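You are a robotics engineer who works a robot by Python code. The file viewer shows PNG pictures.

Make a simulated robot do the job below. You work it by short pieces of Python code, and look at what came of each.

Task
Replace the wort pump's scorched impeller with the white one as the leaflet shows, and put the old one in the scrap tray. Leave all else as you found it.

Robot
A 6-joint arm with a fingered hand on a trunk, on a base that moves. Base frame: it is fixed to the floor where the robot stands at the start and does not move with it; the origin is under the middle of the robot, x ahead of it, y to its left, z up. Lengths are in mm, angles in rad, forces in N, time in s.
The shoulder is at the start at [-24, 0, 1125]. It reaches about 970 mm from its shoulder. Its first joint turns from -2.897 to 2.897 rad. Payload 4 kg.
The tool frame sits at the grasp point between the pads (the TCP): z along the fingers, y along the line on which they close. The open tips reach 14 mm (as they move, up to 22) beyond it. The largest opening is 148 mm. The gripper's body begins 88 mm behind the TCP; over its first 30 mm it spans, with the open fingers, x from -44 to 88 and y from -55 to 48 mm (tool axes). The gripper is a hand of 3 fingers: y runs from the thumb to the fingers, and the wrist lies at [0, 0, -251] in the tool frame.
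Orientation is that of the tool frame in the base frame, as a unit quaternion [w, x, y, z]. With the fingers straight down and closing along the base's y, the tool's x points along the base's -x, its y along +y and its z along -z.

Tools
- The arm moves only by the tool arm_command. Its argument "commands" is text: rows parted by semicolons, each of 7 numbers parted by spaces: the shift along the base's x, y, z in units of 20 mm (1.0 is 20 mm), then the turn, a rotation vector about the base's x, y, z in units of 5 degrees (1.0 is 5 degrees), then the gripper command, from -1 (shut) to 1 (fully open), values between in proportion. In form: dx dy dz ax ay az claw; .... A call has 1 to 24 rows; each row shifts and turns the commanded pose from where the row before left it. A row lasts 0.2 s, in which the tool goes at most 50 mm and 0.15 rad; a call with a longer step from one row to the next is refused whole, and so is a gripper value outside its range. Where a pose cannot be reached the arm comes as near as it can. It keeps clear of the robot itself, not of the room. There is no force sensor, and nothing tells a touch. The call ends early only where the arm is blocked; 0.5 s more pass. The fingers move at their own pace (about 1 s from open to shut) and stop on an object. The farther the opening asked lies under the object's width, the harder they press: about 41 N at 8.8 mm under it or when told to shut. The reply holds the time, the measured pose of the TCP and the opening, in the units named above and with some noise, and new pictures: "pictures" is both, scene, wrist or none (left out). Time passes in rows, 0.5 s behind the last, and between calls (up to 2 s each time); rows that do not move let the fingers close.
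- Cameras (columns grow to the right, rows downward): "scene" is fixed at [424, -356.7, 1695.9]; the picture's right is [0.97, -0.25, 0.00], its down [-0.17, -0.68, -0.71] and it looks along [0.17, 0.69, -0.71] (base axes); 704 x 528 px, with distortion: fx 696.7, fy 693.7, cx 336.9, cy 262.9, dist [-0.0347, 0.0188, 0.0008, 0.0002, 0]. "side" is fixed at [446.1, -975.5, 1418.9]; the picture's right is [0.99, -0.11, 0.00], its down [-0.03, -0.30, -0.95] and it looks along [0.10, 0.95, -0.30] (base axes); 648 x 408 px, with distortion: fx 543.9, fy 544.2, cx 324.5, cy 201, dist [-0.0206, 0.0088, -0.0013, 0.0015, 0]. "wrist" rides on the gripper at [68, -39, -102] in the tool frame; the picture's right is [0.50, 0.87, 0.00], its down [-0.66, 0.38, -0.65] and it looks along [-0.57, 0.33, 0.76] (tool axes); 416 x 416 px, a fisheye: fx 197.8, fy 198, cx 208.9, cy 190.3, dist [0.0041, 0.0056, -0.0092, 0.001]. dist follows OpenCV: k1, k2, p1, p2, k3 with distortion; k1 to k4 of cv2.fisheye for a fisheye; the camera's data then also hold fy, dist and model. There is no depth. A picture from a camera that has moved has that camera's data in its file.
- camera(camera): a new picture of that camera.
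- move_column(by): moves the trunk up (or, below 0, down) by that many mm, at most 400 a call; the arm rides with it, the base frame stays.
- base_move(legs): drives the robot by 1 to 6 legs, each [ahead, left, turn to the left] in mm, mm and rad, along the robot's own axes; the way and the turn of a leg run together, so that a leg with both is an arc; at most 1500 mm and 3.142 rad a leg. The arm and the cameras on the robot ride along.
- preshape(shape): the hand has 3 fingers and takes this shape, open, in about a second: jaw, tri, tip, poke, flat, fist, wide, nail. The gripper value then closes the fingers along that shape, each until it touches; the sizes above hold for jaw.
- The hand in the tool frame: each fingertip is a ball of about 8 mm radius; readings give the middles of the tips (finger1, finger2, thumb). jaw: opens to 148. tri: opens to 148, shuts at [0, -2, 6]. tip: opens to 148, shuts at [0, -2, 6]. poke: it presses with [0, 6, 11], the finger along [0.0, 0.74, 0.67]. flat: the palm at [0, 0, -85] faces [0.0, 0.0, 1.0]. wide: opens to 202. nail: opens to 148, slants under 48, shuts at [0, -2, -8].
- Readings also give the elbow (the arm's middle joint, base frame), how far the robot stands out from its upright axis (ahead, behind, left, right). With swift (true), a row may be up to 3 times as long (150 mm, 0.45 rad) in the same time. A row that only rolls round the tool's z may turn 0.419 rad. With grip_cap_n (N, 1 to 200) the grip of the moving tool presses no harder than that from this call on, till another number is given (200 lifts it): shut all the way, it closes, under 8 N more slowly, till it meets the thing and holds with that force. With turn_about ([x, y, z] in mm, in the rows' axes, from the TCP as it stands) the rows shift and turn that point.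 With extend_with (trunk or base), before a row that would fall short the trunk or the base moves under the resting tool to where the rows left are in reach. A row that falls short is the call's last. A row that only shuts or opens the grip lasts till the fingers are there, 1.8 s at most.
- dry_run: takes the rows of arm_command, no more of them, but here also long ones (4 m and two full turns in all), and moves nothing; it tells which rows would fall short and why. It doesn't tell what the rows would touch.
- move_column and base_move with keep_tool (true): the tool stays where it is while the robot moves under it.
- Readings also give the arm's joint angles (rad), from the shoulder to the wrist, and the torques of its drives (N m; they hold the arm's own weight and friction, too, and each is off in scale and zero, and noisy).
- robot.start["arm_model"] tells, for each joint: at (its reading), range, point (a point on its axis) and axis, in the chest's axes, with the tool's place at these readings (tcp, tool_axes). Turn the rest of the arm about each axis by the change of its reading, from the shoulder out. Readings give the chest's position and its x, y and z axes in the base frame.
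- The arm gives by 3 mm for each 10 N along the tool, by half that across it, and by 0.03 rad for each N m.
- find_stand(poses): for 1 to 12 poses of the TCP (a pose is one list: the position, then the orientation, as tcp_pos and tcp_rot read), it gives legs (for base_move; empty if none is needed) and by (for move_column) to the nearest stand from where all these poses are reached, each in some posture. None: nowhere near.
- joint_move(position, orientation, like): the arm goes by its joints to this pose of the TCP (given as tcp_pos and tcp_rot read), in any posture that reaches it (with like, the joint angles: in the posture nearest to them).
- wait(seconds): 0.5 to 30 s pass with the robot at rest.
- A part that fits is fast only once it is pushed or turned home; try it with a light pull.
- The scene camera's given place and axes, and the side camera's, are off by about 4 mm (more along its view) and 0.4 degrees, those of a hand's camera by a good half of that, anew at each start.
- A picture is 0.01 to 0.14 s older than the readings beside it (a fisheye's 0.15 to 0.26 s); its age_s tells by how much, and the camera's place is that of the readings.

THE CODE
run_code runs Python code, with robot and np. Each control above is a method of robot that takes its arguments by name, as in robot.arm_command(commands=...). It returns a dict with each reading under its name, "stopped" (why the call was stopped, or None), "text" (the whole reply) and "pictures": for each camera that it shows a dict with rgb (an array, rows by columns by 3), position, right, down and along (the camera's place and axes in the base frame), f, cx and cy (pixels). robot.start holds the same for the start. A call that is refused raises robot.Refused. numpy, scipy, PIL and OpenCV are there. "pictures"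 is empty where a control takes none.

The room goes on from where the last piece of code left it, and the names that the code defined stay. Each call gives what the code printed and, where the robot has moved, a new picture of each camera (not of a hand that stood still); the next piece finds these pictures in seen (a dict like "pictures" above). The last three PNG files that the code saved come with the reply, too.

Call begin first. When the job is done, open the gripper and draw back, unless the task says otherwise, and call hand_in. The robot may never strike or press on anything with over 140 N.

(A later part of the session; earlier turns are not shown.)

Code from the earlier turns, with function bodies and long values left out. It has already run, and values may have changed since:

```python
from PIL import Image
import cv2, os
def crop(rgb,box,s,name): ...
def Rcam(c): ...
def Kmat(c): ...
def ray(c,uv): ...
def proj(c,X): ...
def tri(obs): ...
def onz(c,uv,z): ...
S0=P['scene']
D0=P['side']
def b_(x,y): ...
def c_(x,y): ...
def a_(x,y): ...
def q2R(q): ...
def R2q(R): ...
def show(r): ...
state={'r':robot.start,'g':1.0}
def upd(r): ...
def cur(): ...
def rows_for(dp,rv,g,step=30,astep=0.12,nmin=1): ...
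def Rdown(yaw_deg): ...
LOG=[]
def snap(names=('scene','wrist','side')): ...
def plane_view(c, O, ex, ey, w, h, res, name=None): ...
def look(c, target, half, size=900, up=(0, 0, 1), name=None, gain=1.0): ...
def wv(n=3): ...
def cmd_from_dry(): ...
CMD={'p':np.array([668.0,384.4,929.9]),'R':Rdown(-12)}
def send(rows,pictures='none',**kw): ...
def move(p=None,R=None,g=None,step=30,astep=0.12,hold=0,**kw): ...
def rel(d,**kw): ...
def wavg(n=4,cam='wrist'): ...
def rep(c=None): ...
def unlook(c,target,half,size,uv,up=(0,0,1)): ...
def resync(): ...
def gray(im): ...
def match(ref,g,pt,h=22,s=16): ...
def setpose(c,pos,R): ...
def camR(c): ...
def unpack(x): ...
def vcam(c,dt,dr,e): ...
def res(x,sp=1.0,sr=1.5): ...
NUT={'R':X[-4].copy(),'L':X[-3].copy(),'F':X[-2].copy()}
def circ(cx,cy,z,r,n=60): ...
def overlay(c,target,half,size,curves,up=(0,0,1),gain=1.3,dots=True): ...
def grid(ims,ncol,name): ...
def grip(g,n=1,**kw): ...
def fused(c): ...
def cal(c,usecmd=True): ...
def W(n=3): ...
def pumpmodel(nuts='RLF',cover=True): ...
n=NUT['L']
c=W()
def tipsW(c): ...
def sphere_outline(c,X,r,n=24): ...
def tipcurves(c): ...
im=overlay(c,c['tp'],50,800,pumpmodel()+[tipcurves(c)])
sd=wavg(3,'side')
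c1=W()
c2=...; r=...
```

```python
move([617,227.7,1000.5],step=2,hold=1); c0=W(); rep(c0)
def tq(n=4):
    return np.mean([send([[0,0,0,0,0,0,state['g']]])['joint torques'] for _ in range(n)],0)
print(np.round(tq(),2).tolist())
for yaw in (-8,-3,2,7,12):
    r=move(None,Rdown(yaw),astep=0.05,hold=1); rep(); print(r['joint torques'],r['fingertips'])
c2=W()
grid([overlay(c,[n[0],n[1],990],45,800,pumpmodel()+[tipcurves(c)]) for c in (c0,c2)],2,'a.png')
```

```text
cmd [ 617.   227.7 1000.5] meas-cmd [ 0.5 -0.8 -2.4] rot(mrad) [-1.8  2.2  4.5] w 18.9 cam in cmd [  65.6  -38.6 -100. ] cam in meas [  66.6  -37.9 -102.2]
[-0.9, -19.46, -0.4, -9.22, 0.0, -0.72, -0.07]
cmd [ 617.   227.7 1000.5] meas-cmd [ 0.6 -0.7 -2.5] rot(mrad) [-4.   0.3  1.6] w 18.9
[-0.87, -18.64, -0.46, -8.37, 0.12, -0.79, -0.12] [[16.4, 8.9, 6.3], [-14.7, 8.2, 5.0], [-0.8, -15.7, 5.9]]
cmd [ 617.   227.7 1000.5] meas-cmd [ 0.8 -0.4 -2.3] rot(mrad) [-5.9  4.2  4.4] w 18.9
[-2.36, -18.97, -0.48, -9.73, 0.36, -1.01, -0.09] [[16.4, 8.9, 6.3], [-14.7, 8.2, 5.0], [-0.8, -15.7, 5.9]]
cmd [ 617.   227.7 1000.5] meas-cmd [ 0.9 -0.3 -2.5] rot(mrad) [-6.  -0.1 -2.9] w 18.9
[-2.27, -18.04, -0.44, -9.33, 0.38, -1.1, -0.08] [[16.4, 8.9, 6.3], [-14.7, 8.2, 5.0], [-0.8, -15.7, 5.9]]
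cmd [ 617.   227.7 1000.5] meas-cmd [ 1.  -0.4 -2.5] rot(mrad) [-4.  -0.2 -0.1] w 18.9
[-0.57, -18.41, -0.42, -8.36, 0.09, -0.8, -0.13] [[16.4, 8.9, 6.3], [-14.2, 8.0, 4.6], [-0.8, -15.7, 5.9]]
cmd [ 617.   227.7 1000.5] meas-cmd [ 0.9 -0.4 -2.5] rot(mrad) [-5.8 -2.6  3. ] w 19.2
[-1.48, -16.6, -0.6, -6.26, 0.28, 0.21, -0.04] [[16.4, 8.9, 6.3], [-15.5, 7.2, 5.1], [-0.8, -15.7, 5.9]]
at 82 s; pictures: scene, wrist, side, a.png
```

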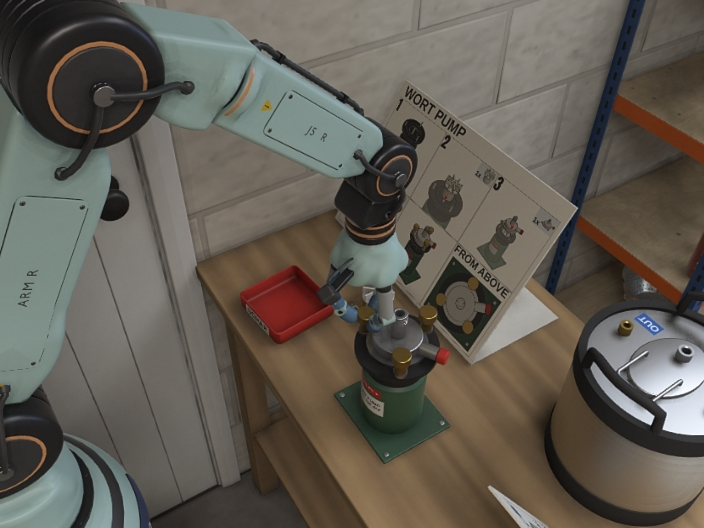

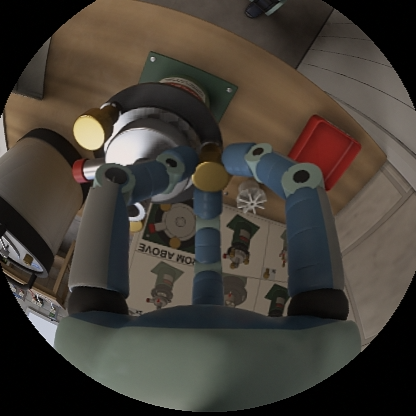

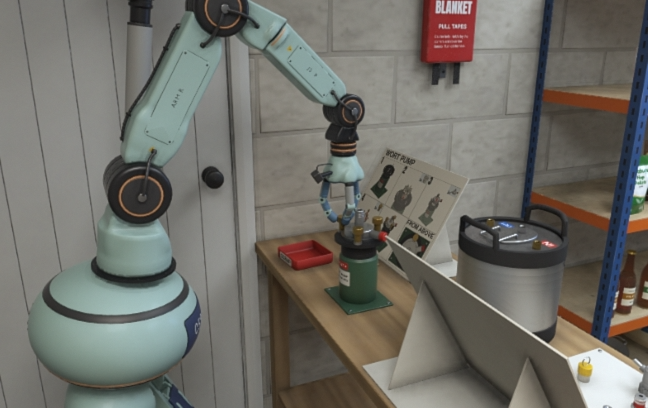

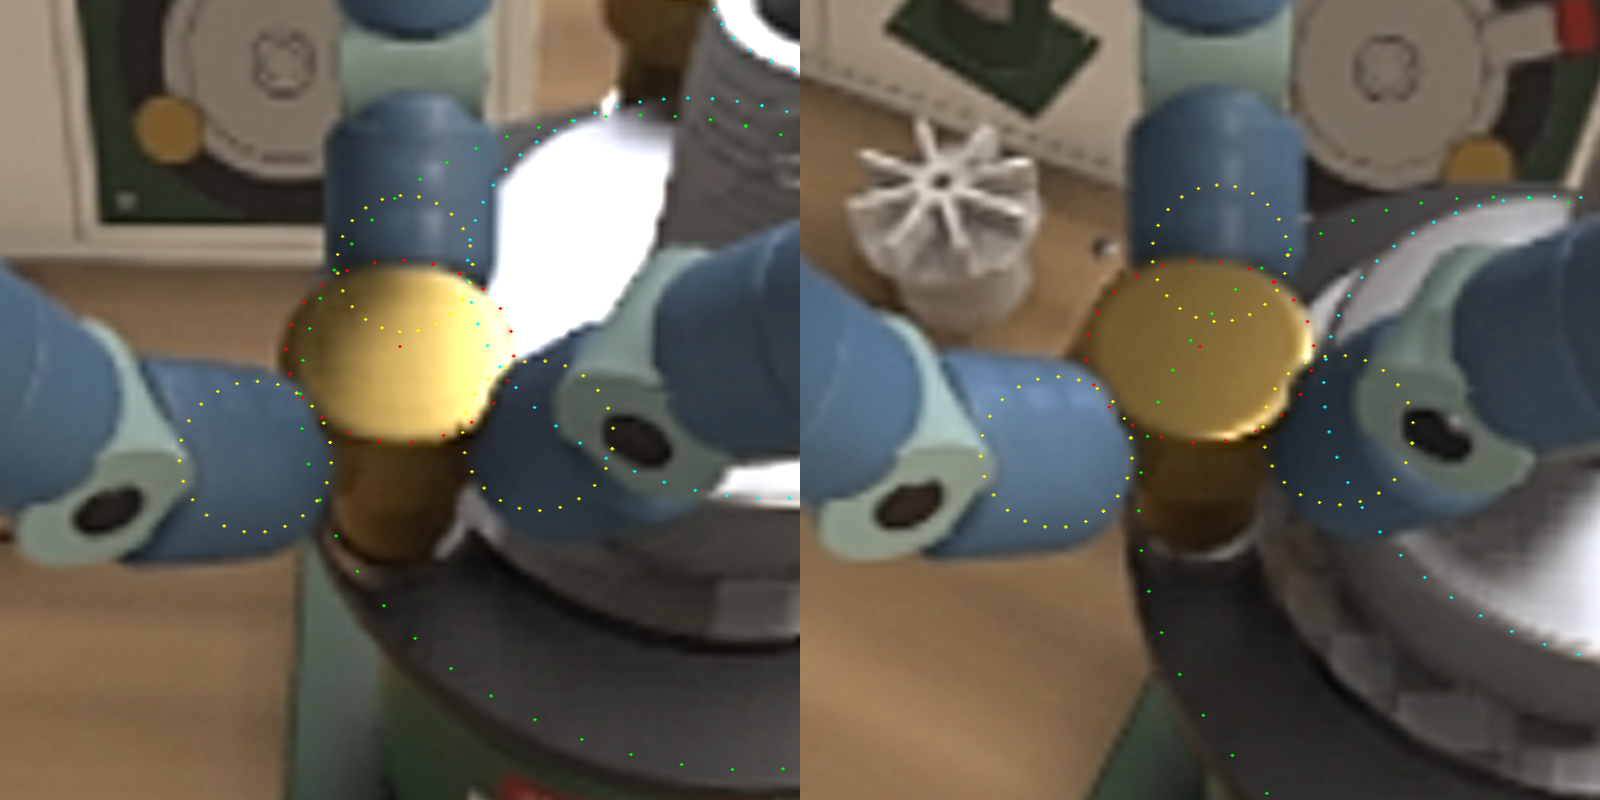

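```python
def zmeas():
    c=W(1); return fused(c)[0][2],c
def pulltest(d=3):
    z0,_=zmeas(); rel([0,0,d],step=1.5,hold=1); z1,c=zmeas(); return z1-z0
Y0=-13; SW=27
print('pull',pulltest()); rel([0,0,-3])
def regrip(p,yaw,cap=20,gopen=-0.52):
    grip(gopen,1); move(np.array(p)+[0,0,2],Rdown(yaw),astep=0.14); move(p); return grip(-1,2,grip_cap_n=cap)
pL=np.array([616.8,227.7,1000.5])
hist=[]
for i in range(3):
    r=regrip(pL,Y0-SW); w=r['grip_width']; ft=np.mean(r['fingertips'],0)
    r=move(pL+[0,0,0.7],Rdown(Y0),astep=0.1); t1=r['joint torques']; c=W(2); hist.append(c)
    r=move(pL+[0,0,1.0],Rdown(Y0+SW),astep=0.1); t2=r['joint torques']
    d=pulltest(); print(i,'w',w,ft,'t6',t1[6],t2[6],'pull',round(d,2)); rep()
    if d>2: break
    rel([0,0,-3])
grid([overlay(c,[n[0],n[1],990],45,600,pumpmodel()) for c in hist],3,'a.png')
```

```text
pull 0.16063571735026017
0 w 20.5 [ 0.4 -0.2  5.4] t6 -0.05 -0.11 pull 1.33
cmd [ 616.8  227.7 1004.5] meas-cmd [ 1.9  0.  -2.9] rot(mrad) [-4.5  3.5  2.4] w 19.9
1 w 18.7 [-0.1  0.4  5.9] t6 -0.07 -0.08 pull 0.32
cmd [ 616.8  227.7 1004.5] meas-cmd [ 1.8  0.1 -3.7] rot(mrad) [-6.4  3.2  4.4] w 18.8
2 w 21.6 [0.2 0.1 5.2] t6 -0.04 -0.11 pull 0.09
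cmd [ 616.8  227.7 1004.5] meas-cmd [ 1.5 -0.1 -4.6] rot(mrad) [-6.7  5.2  6.3] w 20.9
at 111 s; pictures: scene, wrist, side, a.png
```

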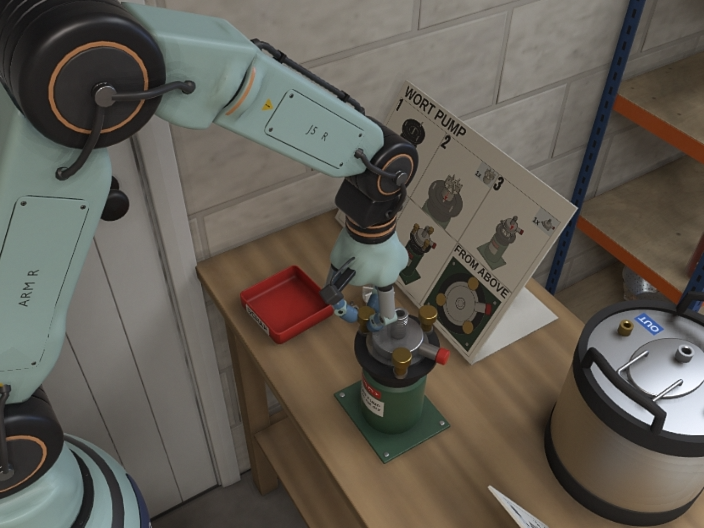

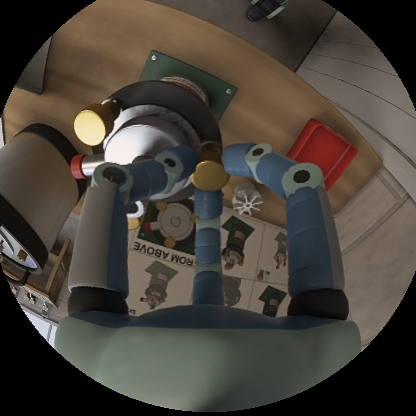

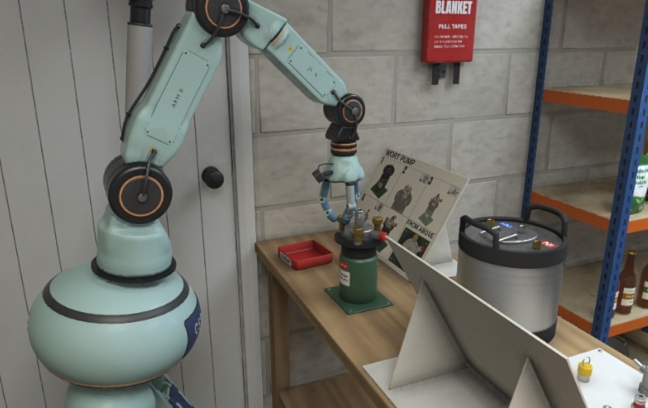

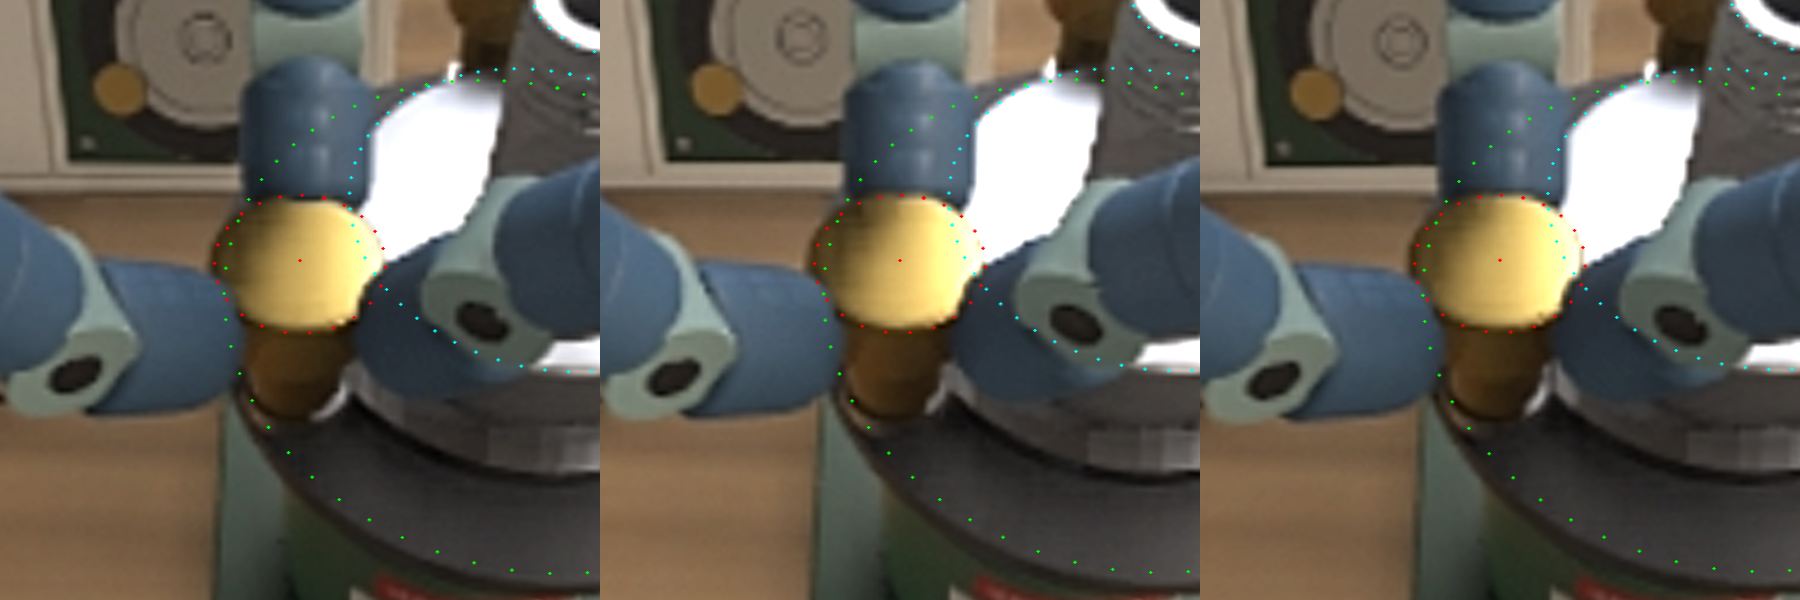

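```python
rel([0,0,-3.5]); grip(-0.4,1); move([620,200,1100],Rdown(-13),step=20) if False else None
move(pL+[0,0,45],Rdown(Y0+SW),step=15); move([620,200,1100],Rdown(-13),hold=1)
sd=wavg(6,'side'); sc=wavg(6,'scene')
refsd=dict(LOG[0]['side']); refsd['rgb']=np.mean([LOG[0]['side']['rgb'],LOG[1]['side']['rgb'],D0['rgb']],0).astype(np.uint8)
refsc=dict(LOG[1]['scene']); refsc['rgb']=np.mean([LOG[1]['scene']['rgb'],LOG[2]['scene']['rgb'],S0['rgb']],0).astype(np.uint8)
def shift(a,b,box):
    x0,y0,x1,y1=box
    A=a[y0:y1,x0:x1].astype(np.float32); A=A[...,0]-A[...,2]+0.3*A[...,1]
    B=b.astype(np.float32); B=B[...,0]-B[...,2]+0.3*B[...,1]
    M=np.array([[1,0,x0],[0,1,y0]],np.float32)
    cc,M=cv2.findTransformECC(A,B,M,cv2.MOTION_TRANSLATION,(3,100,1e-6),None,1)
    return np.round([M[0,2]-x0,M[1,2]-y0,cc],2).tolist()
BOX={'L':(334,210,350,225),'R':(370,212,385,226),'F':(350,223,366,238)}
for k,b in BOX.items(): print(k,shift(refsd['rgb'],sd['rgb'],b))
grid([look(c,[650,196,990],70,800) for c in (refsd,sd)],2,'a.png')
```

```text
L [0.09, 0.07, 0.98]
R [0.05, 0.01, 0.99]
F [0.02, 0.02, 1.0]
at 116 s; pictures: scene, wrist, side, a.png
```

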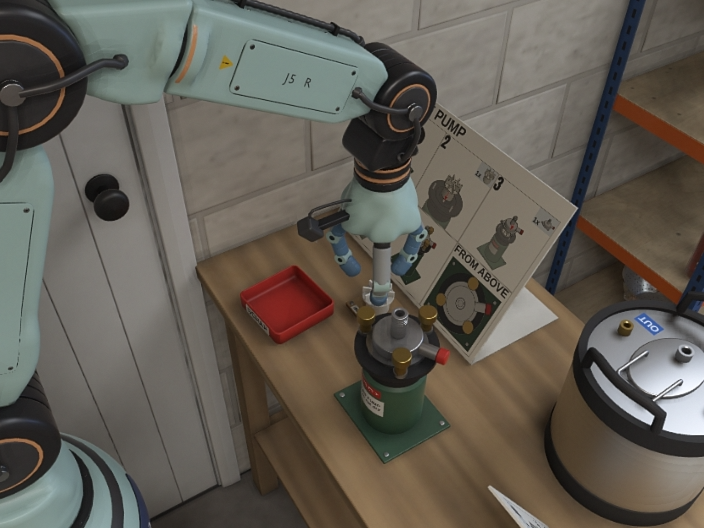

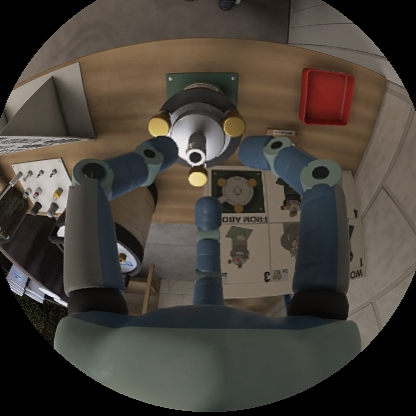

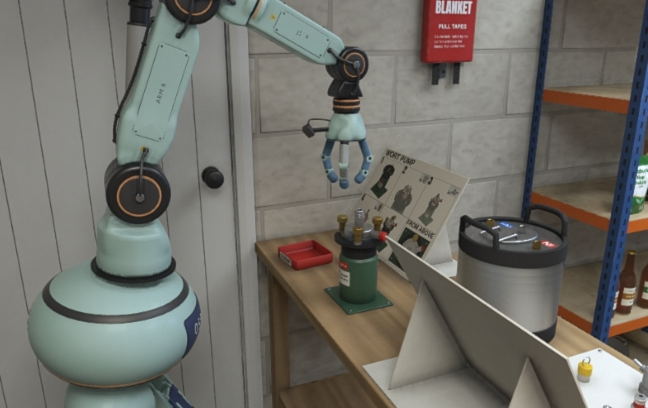

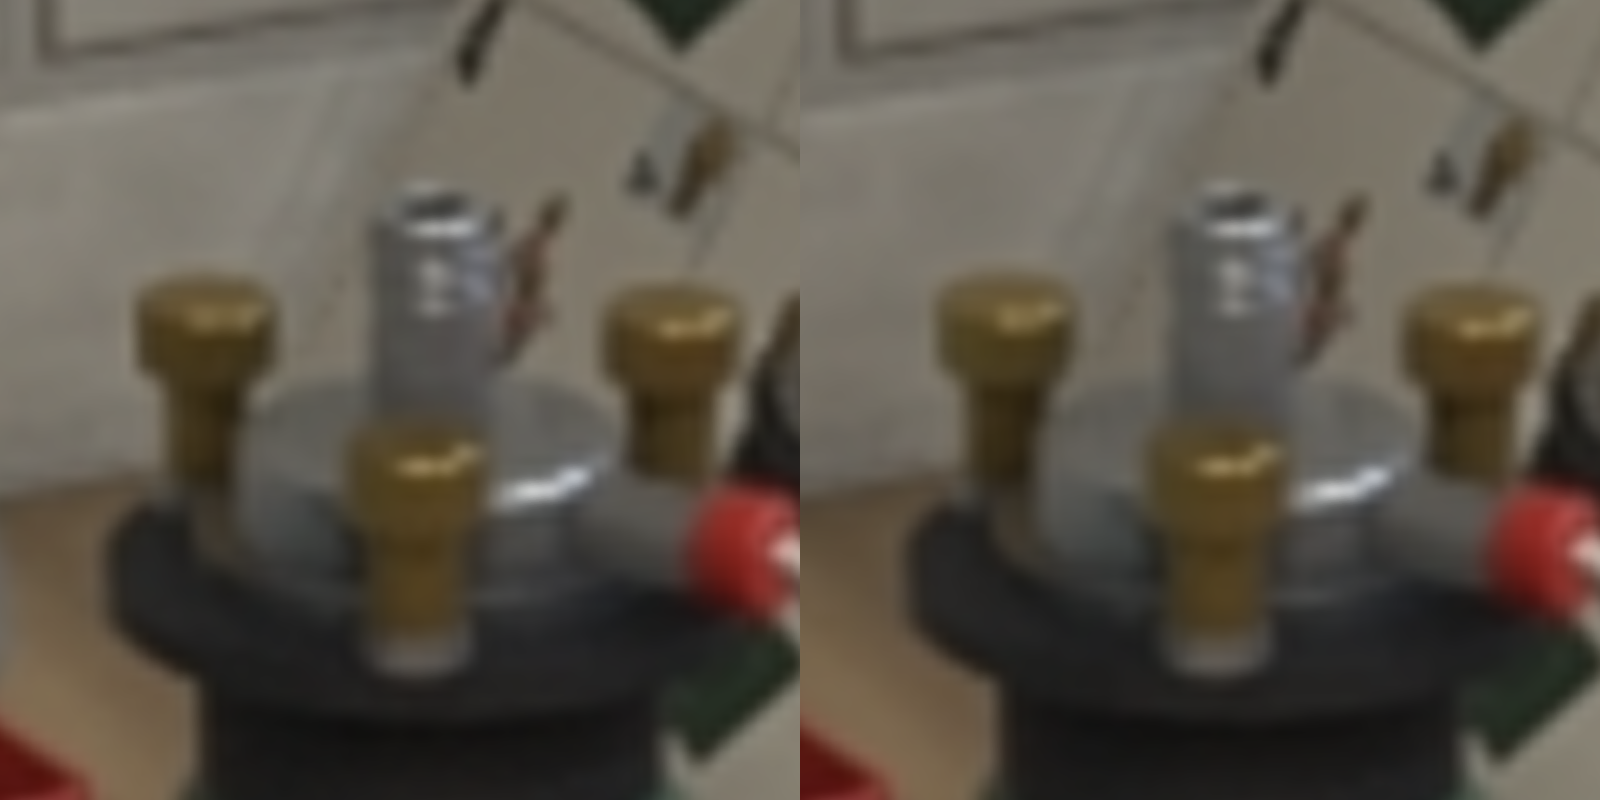

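```python
def cmp(a,b,box,s=16):
    x0,y0,x1,y1=box; A=a[y0:y1,x0:x1].astype(float); B=b[y0:y1,x0:x1].astype(float); B*=A.mean((0,1))/B.mean((0,1))
    D=np.clip(128+4*(B-A),0,255)
    return np.hstack([cv2.resize(np.clip(x,0,255).astype(np.uint8),None,fx=s,fy=s,interpolation=cv2.INTER_NEAREST) for x in (A*1.4,B*1.4,D)])
Image.fromarray(np.vstack([cmp(refsd['rgb'],sd['rgb'],(330,208,366,244)),cmp(refsc['rgb'],sc['rgb'],(350,300,386,336))])).save('a.png')
print(np.round(refsd['rgb'][210:228,339:345].mean((1,2)),0)); print(np.round(sd['rgb'][210:228,339:345].mean((1,2)),0))
```

```text
[124. 124. 125. 126. 112.  86.  81.  87.  75.  52.  49.  50.  49.  46.  45.  48.  52.  51.]
[117. 118. 119. 119. 105.  86.  83.  90.  78.  57.  54.  55.  52.  43.  43.  46.  48.  48.]
at 116 s; pictures: a.png
```

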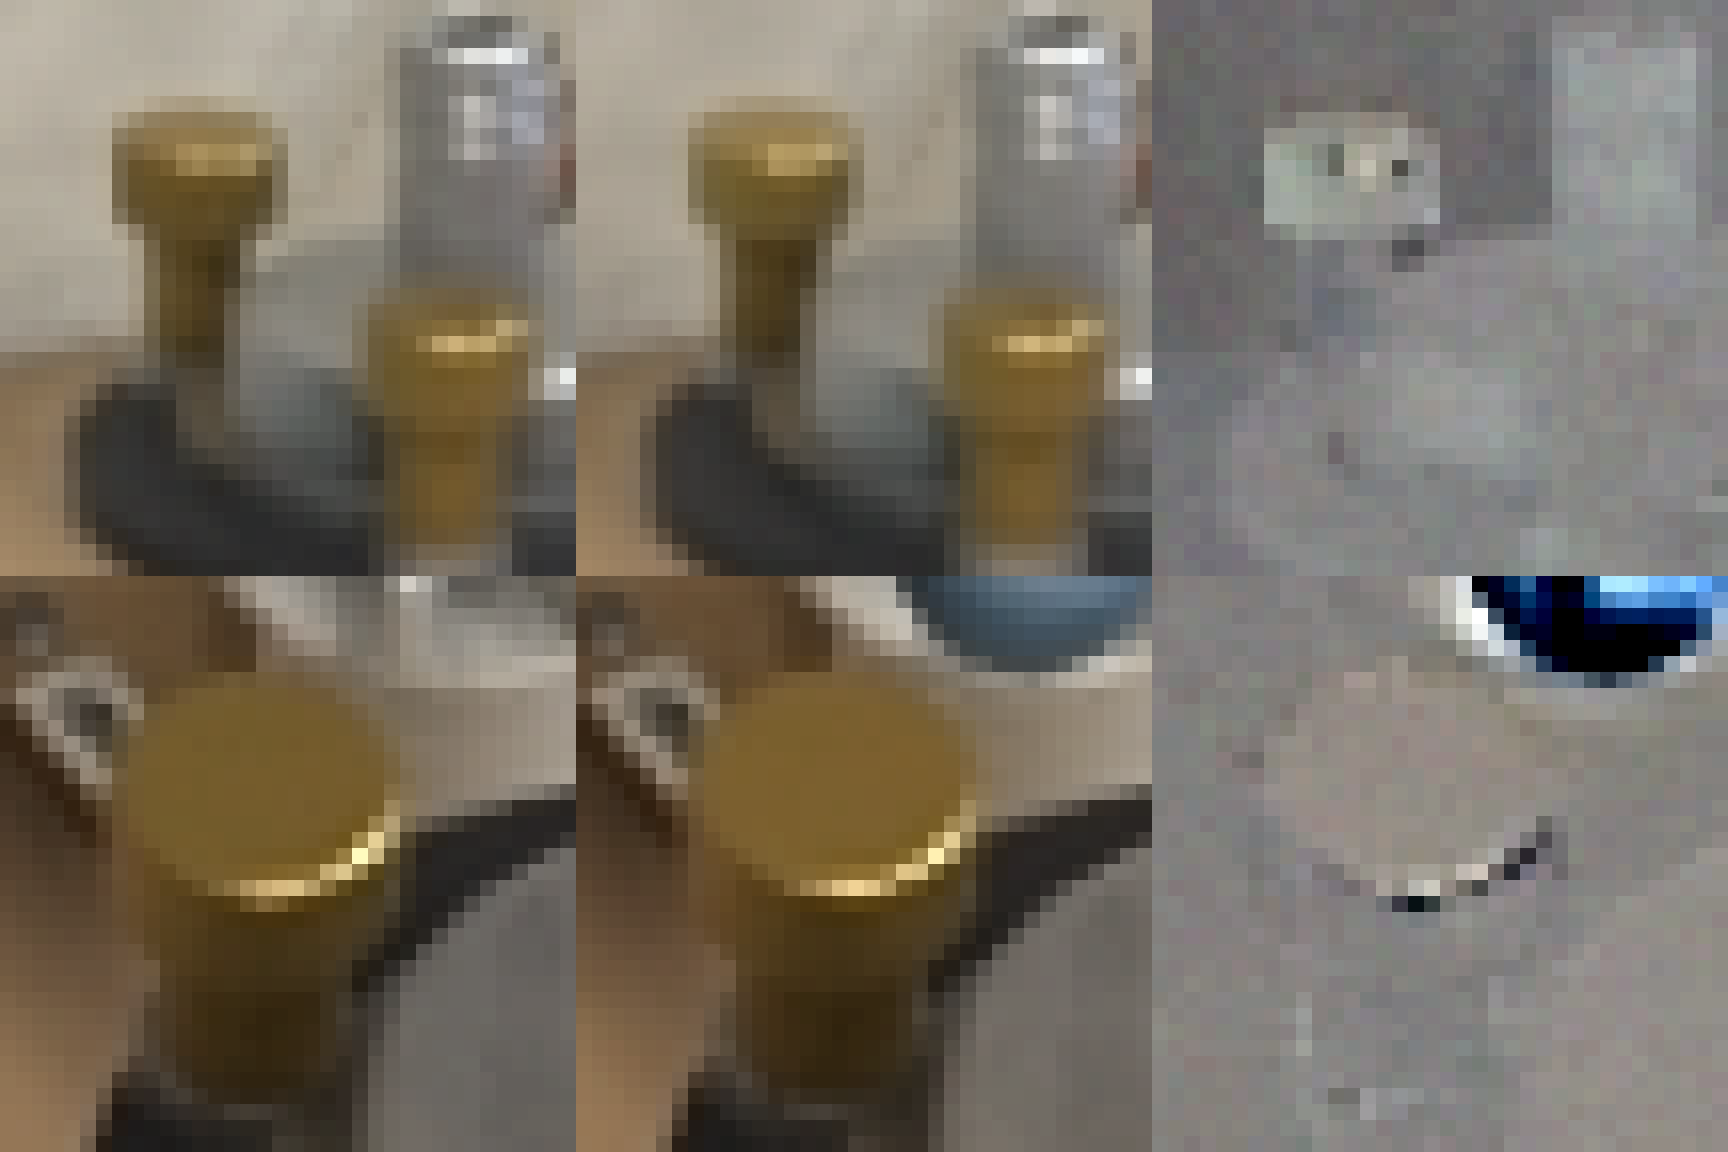

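```python
def unscrew(p,nst,cap=20,verbose=True):
    p=np.array(p,float)
    for i in range(nst):
        r=regrip(p,Y0-SW,cap); w=r['grip_width']; ft=np.mean(r['fingertips'],0)
        r=move(p+[0,0,1.0],Rdown(Y0+SW),astep=0.12); t2=r['joint torques']
        d=pulltest()
        if verbose: print(i,'w',w,ft,'t6',t2[6],'pull',round(d,2),'z',state['r']['tcp_pos'][2])
        if d>2: return True,i+1
        rel([0,0,-3.5])
    return False,nst
move(pL+[0,0,40],Rdown(Y0-SW),g=-0.52); move(pL+[0,0,2],step=10)
free,k=unscrew(pL,7); print(free,k)
if not free:
    grip(-0.4,1); move(pL+[0,0,45],step=15); move([610,230,1110],Rdown(-13),hold=1)
    sd=wavg(6,'side'); sc=wavg(6,'scene')
    Image.fromarray(np.vstack([cmp(refsd['rgb'],sd['rgb'],(330,208,366,244)),cmp(refsc['rgb'],sc['rgb'],(350,300,386,336))])).save('a.png')
```

```text
0 w 22.1 [-0.6  0.4  5.4] t6 -0.11 pull -0.34 z 999.0
1 w 21.1 [ 1.  -0.6  5.8] t6 -0.05 pull 0.04 z 999.8
2 w 19.2 [0.6 0.5 5.9] t6 -0.06 pull -0.74 z 999.5
3 w 21.4 [-0.1  0.7  5. ] t6 -0.06 pull -0.43 z 999.0
4 w 18.8 [0.6 0.9 6.1] t6 -0.1 pull -0.33 z 998.9
5 w 19.2 [0.3 1.  5.5] t6 -0.09 pull -0.14 z 999.4
6 w 20.1 [1.  0.8 5.8] t6 -0.07 pull 0.49 z 998.5
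False 7
at 182 s; pictures: scene, wrist, side, a.png
```

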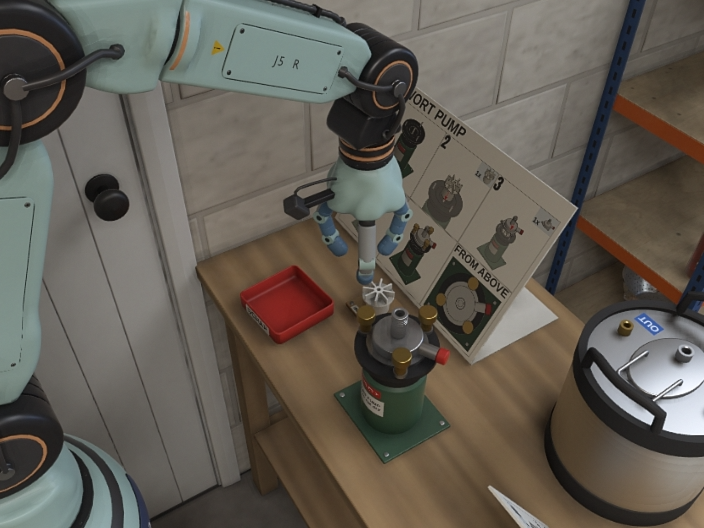

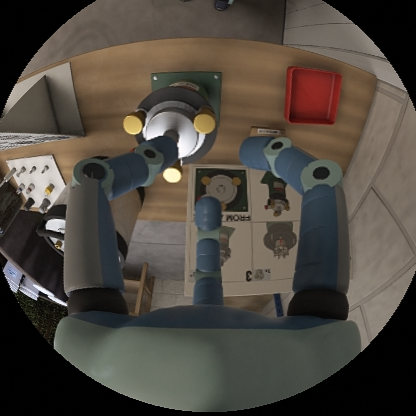

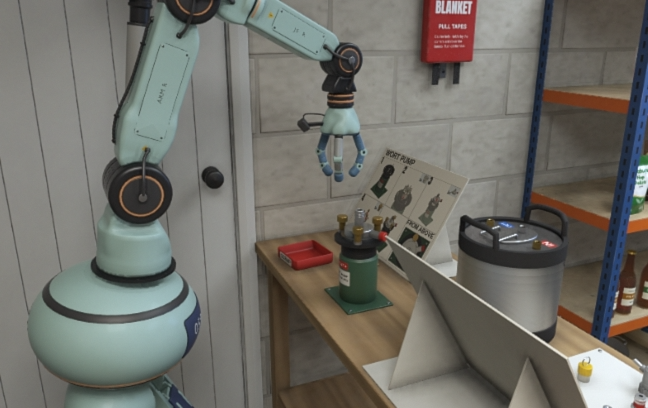

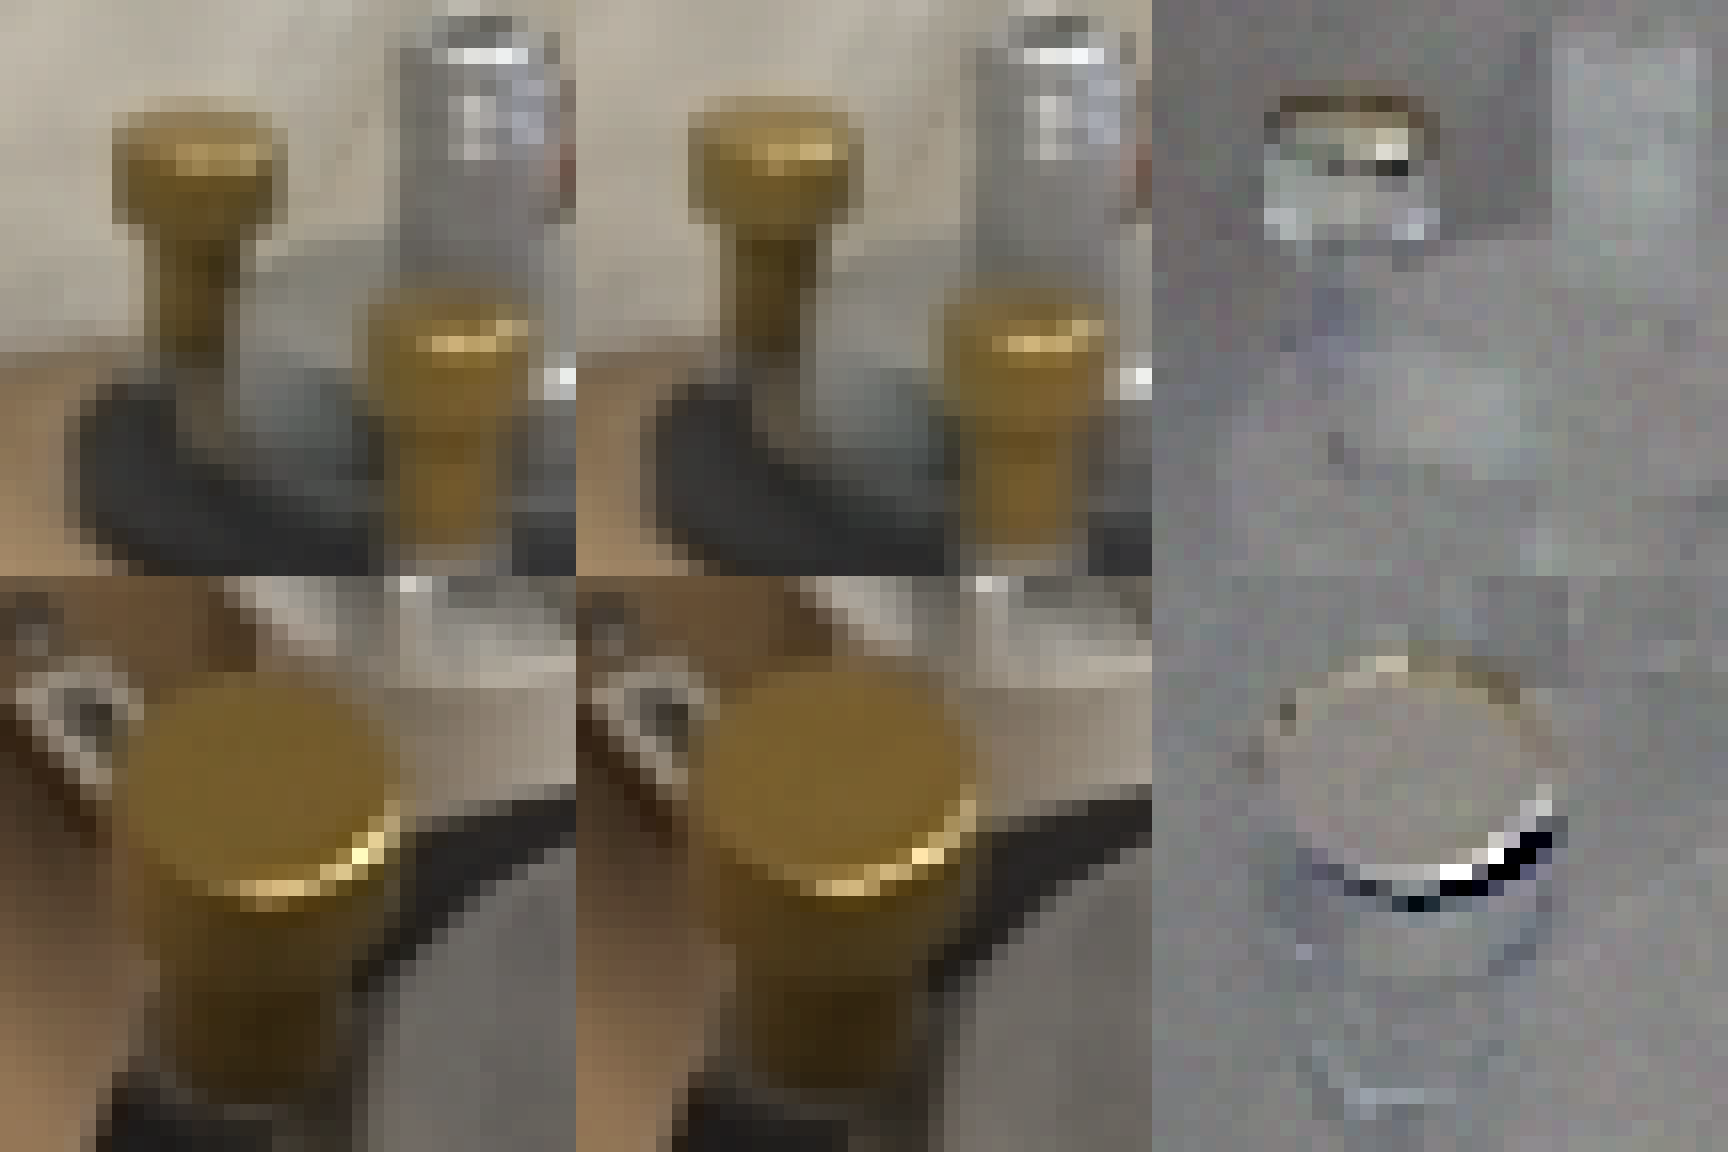

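```python
BS={'L':(352,303,380,322),'R':(415,302,442,322),'F':(388,344,416,366)}
def shift2(a,b,box):
    x0,y0,x1,y1=box
    f=lambda im: cv2.GaussianBlur(im.astype(np.float32).mean(2),(0,0),0.8)
    M=np.array([[1,0,x0],[0,1,y0]],np.float32)
    cc,M=cv2.findTransformECC(f(a)[y0:y1,x0:x1].copy(),f(b),M,cv2.MOTION_TRANSLATION,(3,100,1e-6),None,1)
    return np.round([float(M[0,2]-x0),float(M[1,2]-y0),cc],2).tolist()
for k in 'LRF': print(k,shift2(refsd['rgb'],sd['rgb'],BOX[k]),shift2(refsc['rgb'],sc['rgb'],BS[k]), proj(sd,NUT[k]+[0,0,1])-proj(sd,NUT[k]),(proj(sc,NUT[k]+[0,0,10])-proj(sc,NUT[k])))
def unscrew(p,nst,cap=20,verbose=True,rise=0.12):
    p=np.array(p,float)
    for i in range(nst):
        r=regrip(p,Y0-SW,cap); w=r['grip_width']; ft=np.mean(r['fingertips'],0)
        r=move(p+[0,0,0.5],Rdown(Y0+SW),astep=0.12); t2=r['joint torques']
        d=pulltest()
        if verbose: print(i,'w',w,ft,'t6',t2[6],'pull',round(d,2),'dz',round(state['r']['tcp_pos'][2]-CMD['p'][2],1))
        if d>1.8: return True,i+1,p
        rel([0,0,-3.5]); p=p+[0,0,rise]
    return False,nst,p
pL=pL+[0,0,0.5]
move(pL+[0,0,40],Rdown(Y0-SW),g=-0.52); move(pL+[0,0,2],step=10)
free,k,pL=unscrew(pL,10); print(free,k)
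```

```text
L [0.02, -0.32, 1.0] [-0.24, -0.31, 0.98] [[ 0.  -0.4]] [[ 0.2 -5. ]]
R [-0.06, 0.04, 1.0] [-0.01, -0.02, 1.0] [[ 0.  -0.4]] [[ 0.7 -5. ]]
F [0.07, 0.03, 1.0] [-0.01, -0.02, 1.0] [[ 0.  -0.4]] [[ 0.6 -5. ]]
0 w 22.0 [0.6 0.4 5.3] t6 -0.1 pull 0.41 dz -6.3
1 w 22.7 [ 0.2 -0.   5.4] t6 -0.06 pull -0.94 dz -5.9
2 w 20.3 [0.3 1.  5.4] t6 -0.13 pull -0.49 dz -4.7
3 w 21.2 [ 0.5 -0.3  5.2] t6 -0.09 pull -1.36 dz -6.3
4 w 20.3 [0.3 0.4 5.8] t6 -0.07 pull -0.31 dz -5.8
5 w 21.3 [0.5 0.4 5.4] t6 -0.07 pull 0.25 dz -5.3
6 w 21.8 [-0.2  0.6  5.2] t6 -0.11 pull 0.24 dz -4.5
7 w 19.0 [0.2 0.9 5.8] t6 -0.04 pull 0.27 dz -3.8
8 w 22.0 [ 0.4 -0.2  5.1] t6 -0.08 pull -0.01 dz -3.6
9 w 19.1 [0.4 0.8 5.9] t6 -0.06 pull 0.99 dz -3.3
False 10
at 263 s; pictures: scene, wrist, side
```

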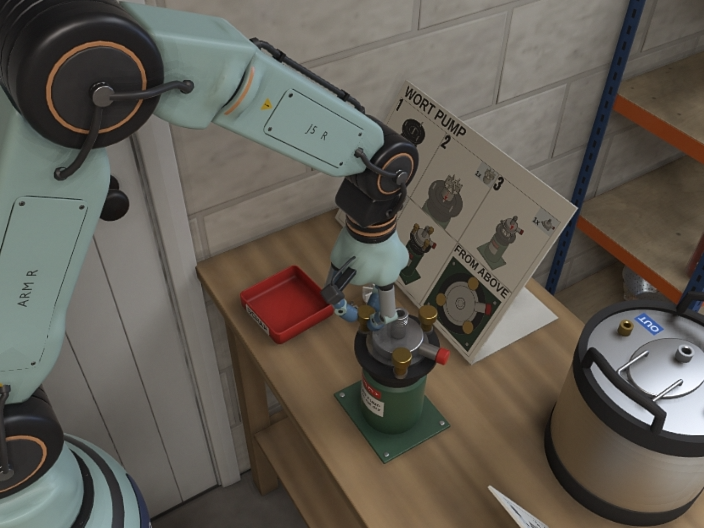

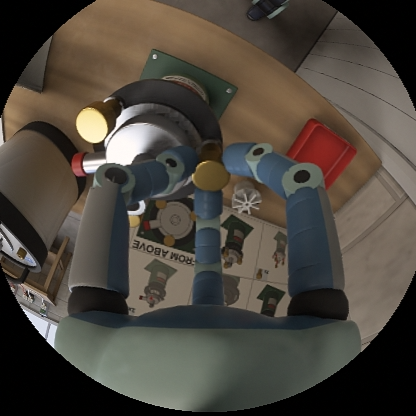

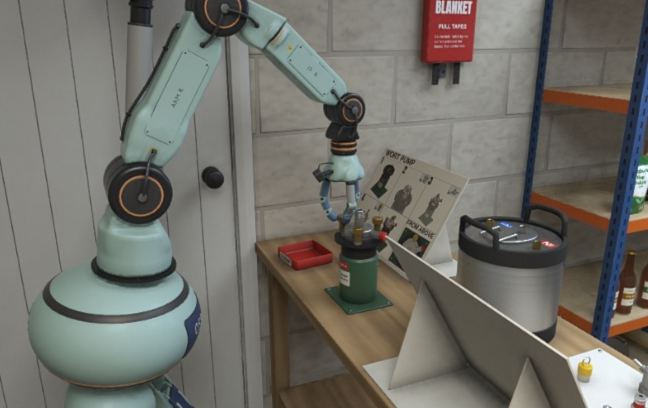

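```python
def measure_nuts(name='a.png',box=((330,208,366,244),(350,300,386,336))):
    sd=wavg(5,'side'); sc=wavg(5,'scene')
    for k in 'LRF':
        try:
            a=shift2(refsd['rgb'],sd['rgb'],BOX[k]); b=shift2(refsc['rgb'],sc['rgb'],BS[k])
            print(k,'side',a,'-> %.2f mm'%(-a[1]/0.41),'scene',b,'-> %.2f mm'%(-b[1]/0.5))
        except Exception as e: print(k,'fail')
    Image.fromarray(np.vstack([cmp(refsd['rgb'],sd['rgb'],box[0]),cmp(refsc['rgb'],sc['rgb'],box[1])])).save(name)
    return sd,sc
grip(-0.4,1); move(pL+[0,0,45],step=15); move([610,230,1110],Rdown(-13),hold=1); rep()
sd,sc=measure_nuts(); pp,Rr=resync(); print(pp,CMD['p'],(Rr*CMD['R'].inv()).as_rotvec()*1000)
```

```text
cmd [ 610.  230. 1110.] meas-cmd [-0.8  0.3  0.1] rot(mrad) [-3.7  2.4 12.4] w 44.1
L side [-0.02, -0.7, 1.0] -> 1.71 mm scene [-0.31, -0.6, 0.96] -> 1.20 mm
R side [-0.04, 0.05, 1.0] -> -0.12 mm scene [-0.02, -0.01, 1.0] -> 0.02 mm
F side [0.05, 0.02, 1.0] -> -0.05 mm scene [-0.02, -0.01, 1.0] -> 0.02 mm
[ 610.2  230.  1110.2] [ 610.  230. 1110.] [-9.1 -9.6 19.7]
at 267 s; pictures: scene, wrist, side, a.png
```

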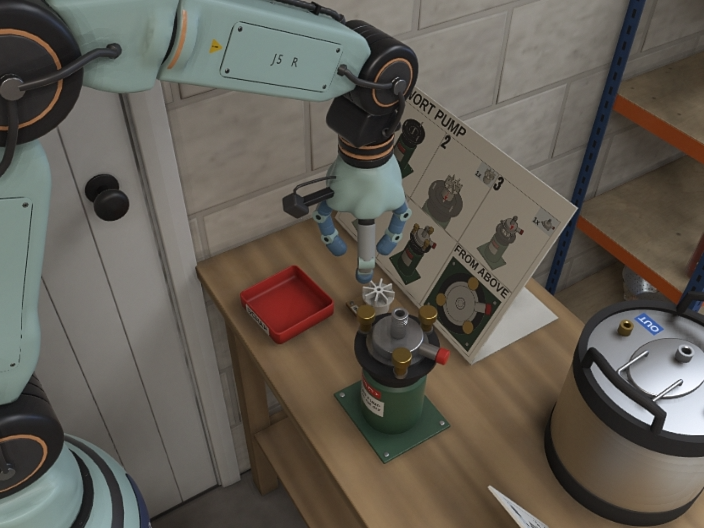

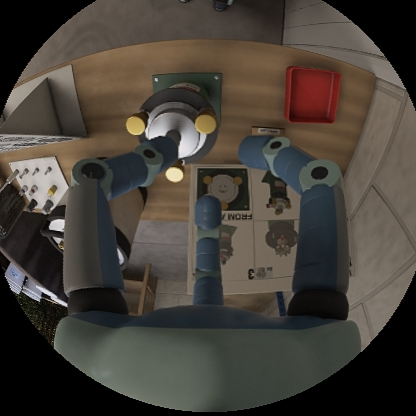

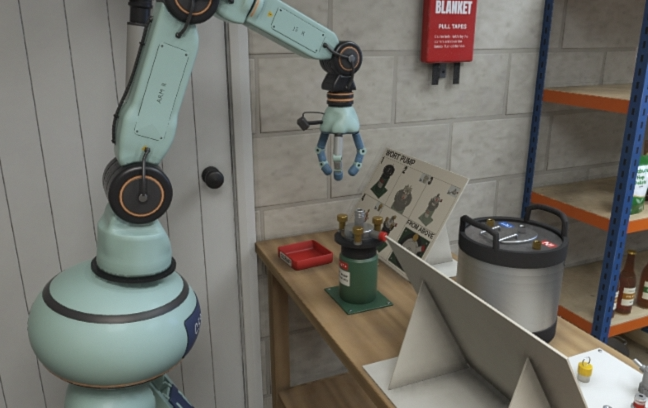

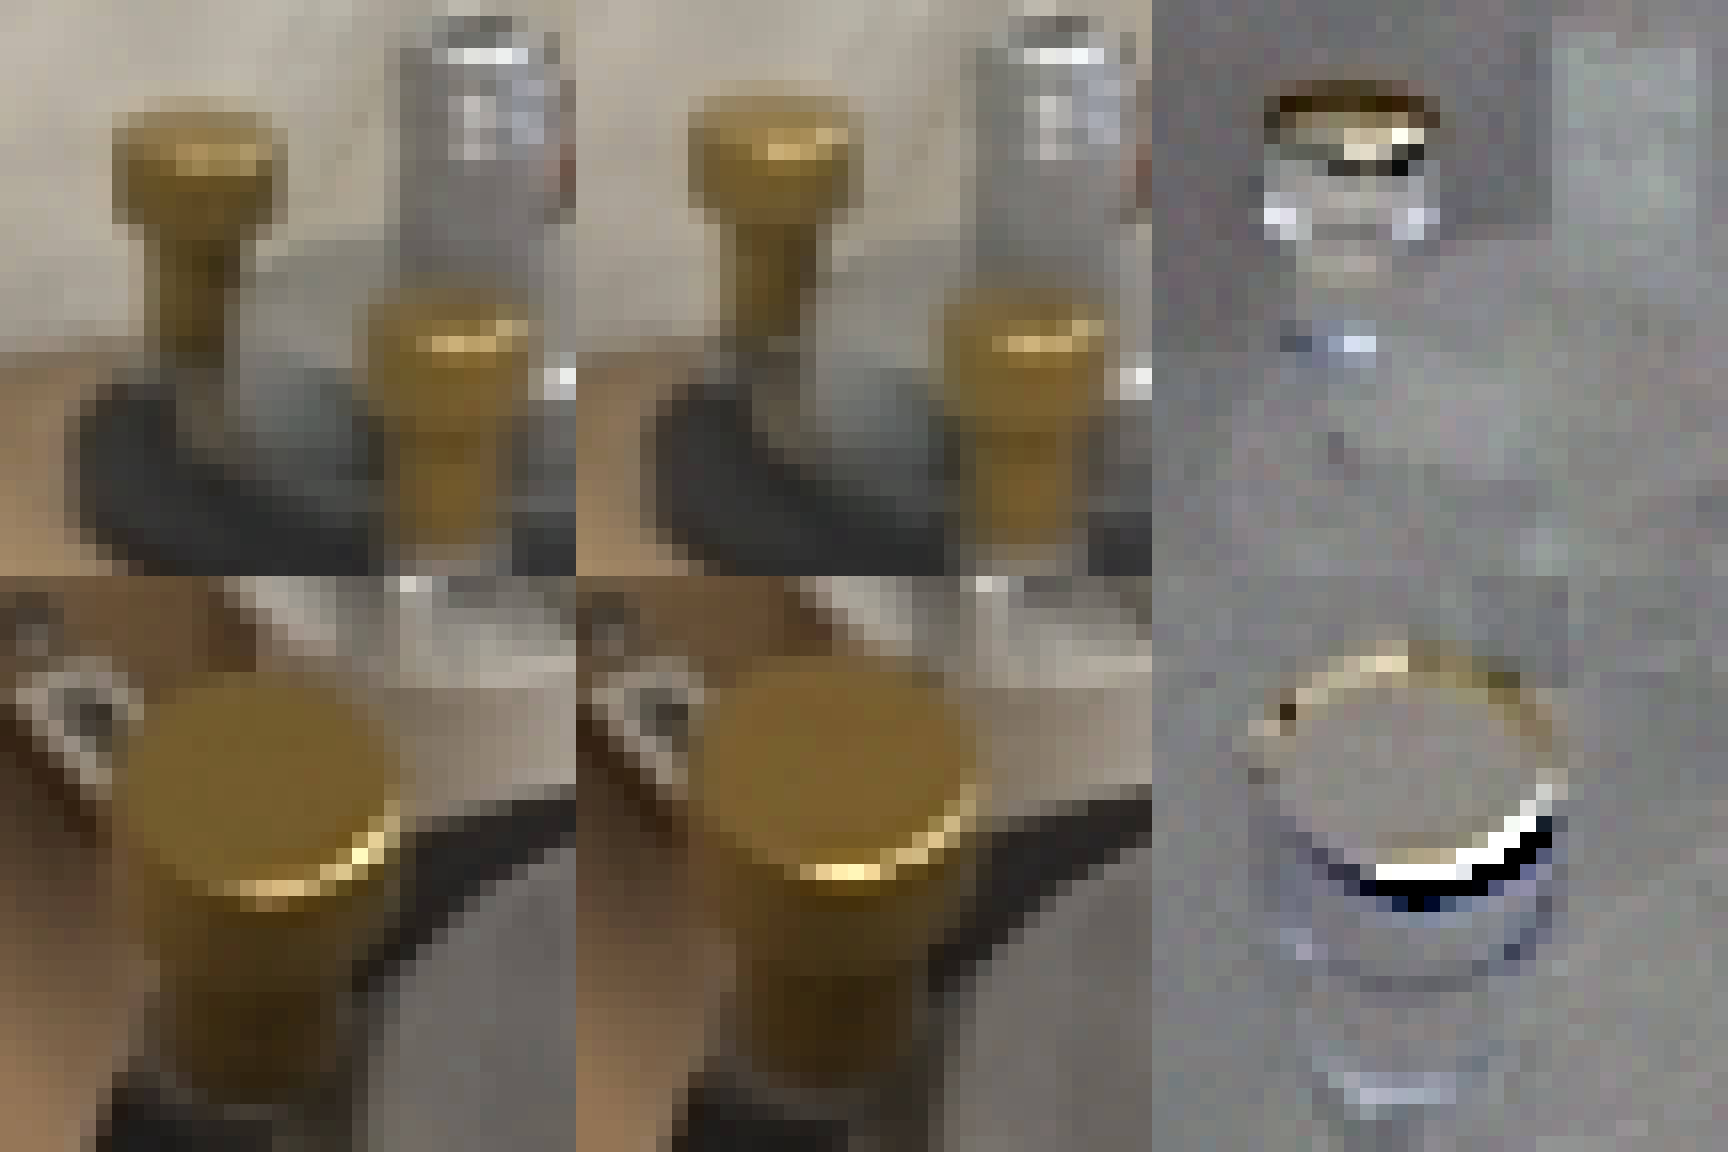

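```python
def strokes(p,nst,sign=1,cap=20,dz=0.0,rise=0.12,press=0.0,verbose=True,astep=0.12):
    p=np.array(p,float); T=[]
    for i in range(nst):
        r=regrip(p,Y0-sign*SW,cap); w=r['grip_width']; z0=r['tcp_pos'][2]-CMD['p'][2]
        r=move(p+[0,0,press],Rdown(Y0+sign*SW),astep=astep); t2=r['joint torques']
        T.append(t2[6])
        if verbose: print(i,'w',w,'t6',t2[6],'t2',t2[1],'dz',round(z0,1),round(r['tcp_pos'][2]-CMD['p'][2],1))
        p=p+[0,0,sign*rise]
    return p
move(pL+[0,0,40],Rdown(Y0-SW),g=-0.52); move(pL+[0,0,2],step=10)
pL=strokes(pL,10,press=-1.5)
grip(-0.4,1); move(pL+[0,0,45],step=15); move([610,230,1110],Rdown(-13),hold=1); rep()
sd,sc=measure_nuts()
```

```text
0 w 22.4 t6 -0.09 t2 -12.88 dz 1.0 0.5
1 w 21.7 t6 -0.1 t2 -14.86 dz -1.5 0.6
2 w 23.5 t6 -0.12 t2 -15.0 dz -0.7 0.1
3 w 20.5 t6 -0.05 t2 -14.64 dz -1.8 -0.3
4 w 21.5 t6 -0.1 t2 -13.77 dz -0.7 0.1
5 w 20.5 t6 -0.09 t2 -13.77 dz -0.3 -0.7
6 w 21.1 t6 -0.04 t2 -13.83 dz -1.3 0.5
7 w 22.2 t6 -0.02 t2 -15.55 dz -2.7 -0.7
8 w 22.8 t6 -0.11 t2 -13.28 dz -1.6 0.6
9 w 18.9 t6 -0.03 t2 -14.41 dz -2.4 -0.9
cmd [ 610.  230. 1110.] meas-cmd [-1.6  1.1 -1.3] rot(mrad) [-3.7  2.4 14.4] w 44.9
L side [-0.1, -1.12, 0.99] -> 2.73 mm scene [-0.4, -0.83, 0.95] -> 1.66 mm
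R side [-0.05, 0.03, 1.0] -> -0.07 mm scene [-0.01, -0.01, 1.0] -> 0.02 mm
F side [0.08, 0.03, 1.0] -> -0.07 mm scene [-0.01, -0.01, 1.0] -> 0.02 mm
at 339 s; pictures: scene, wrist, side, a.png
```

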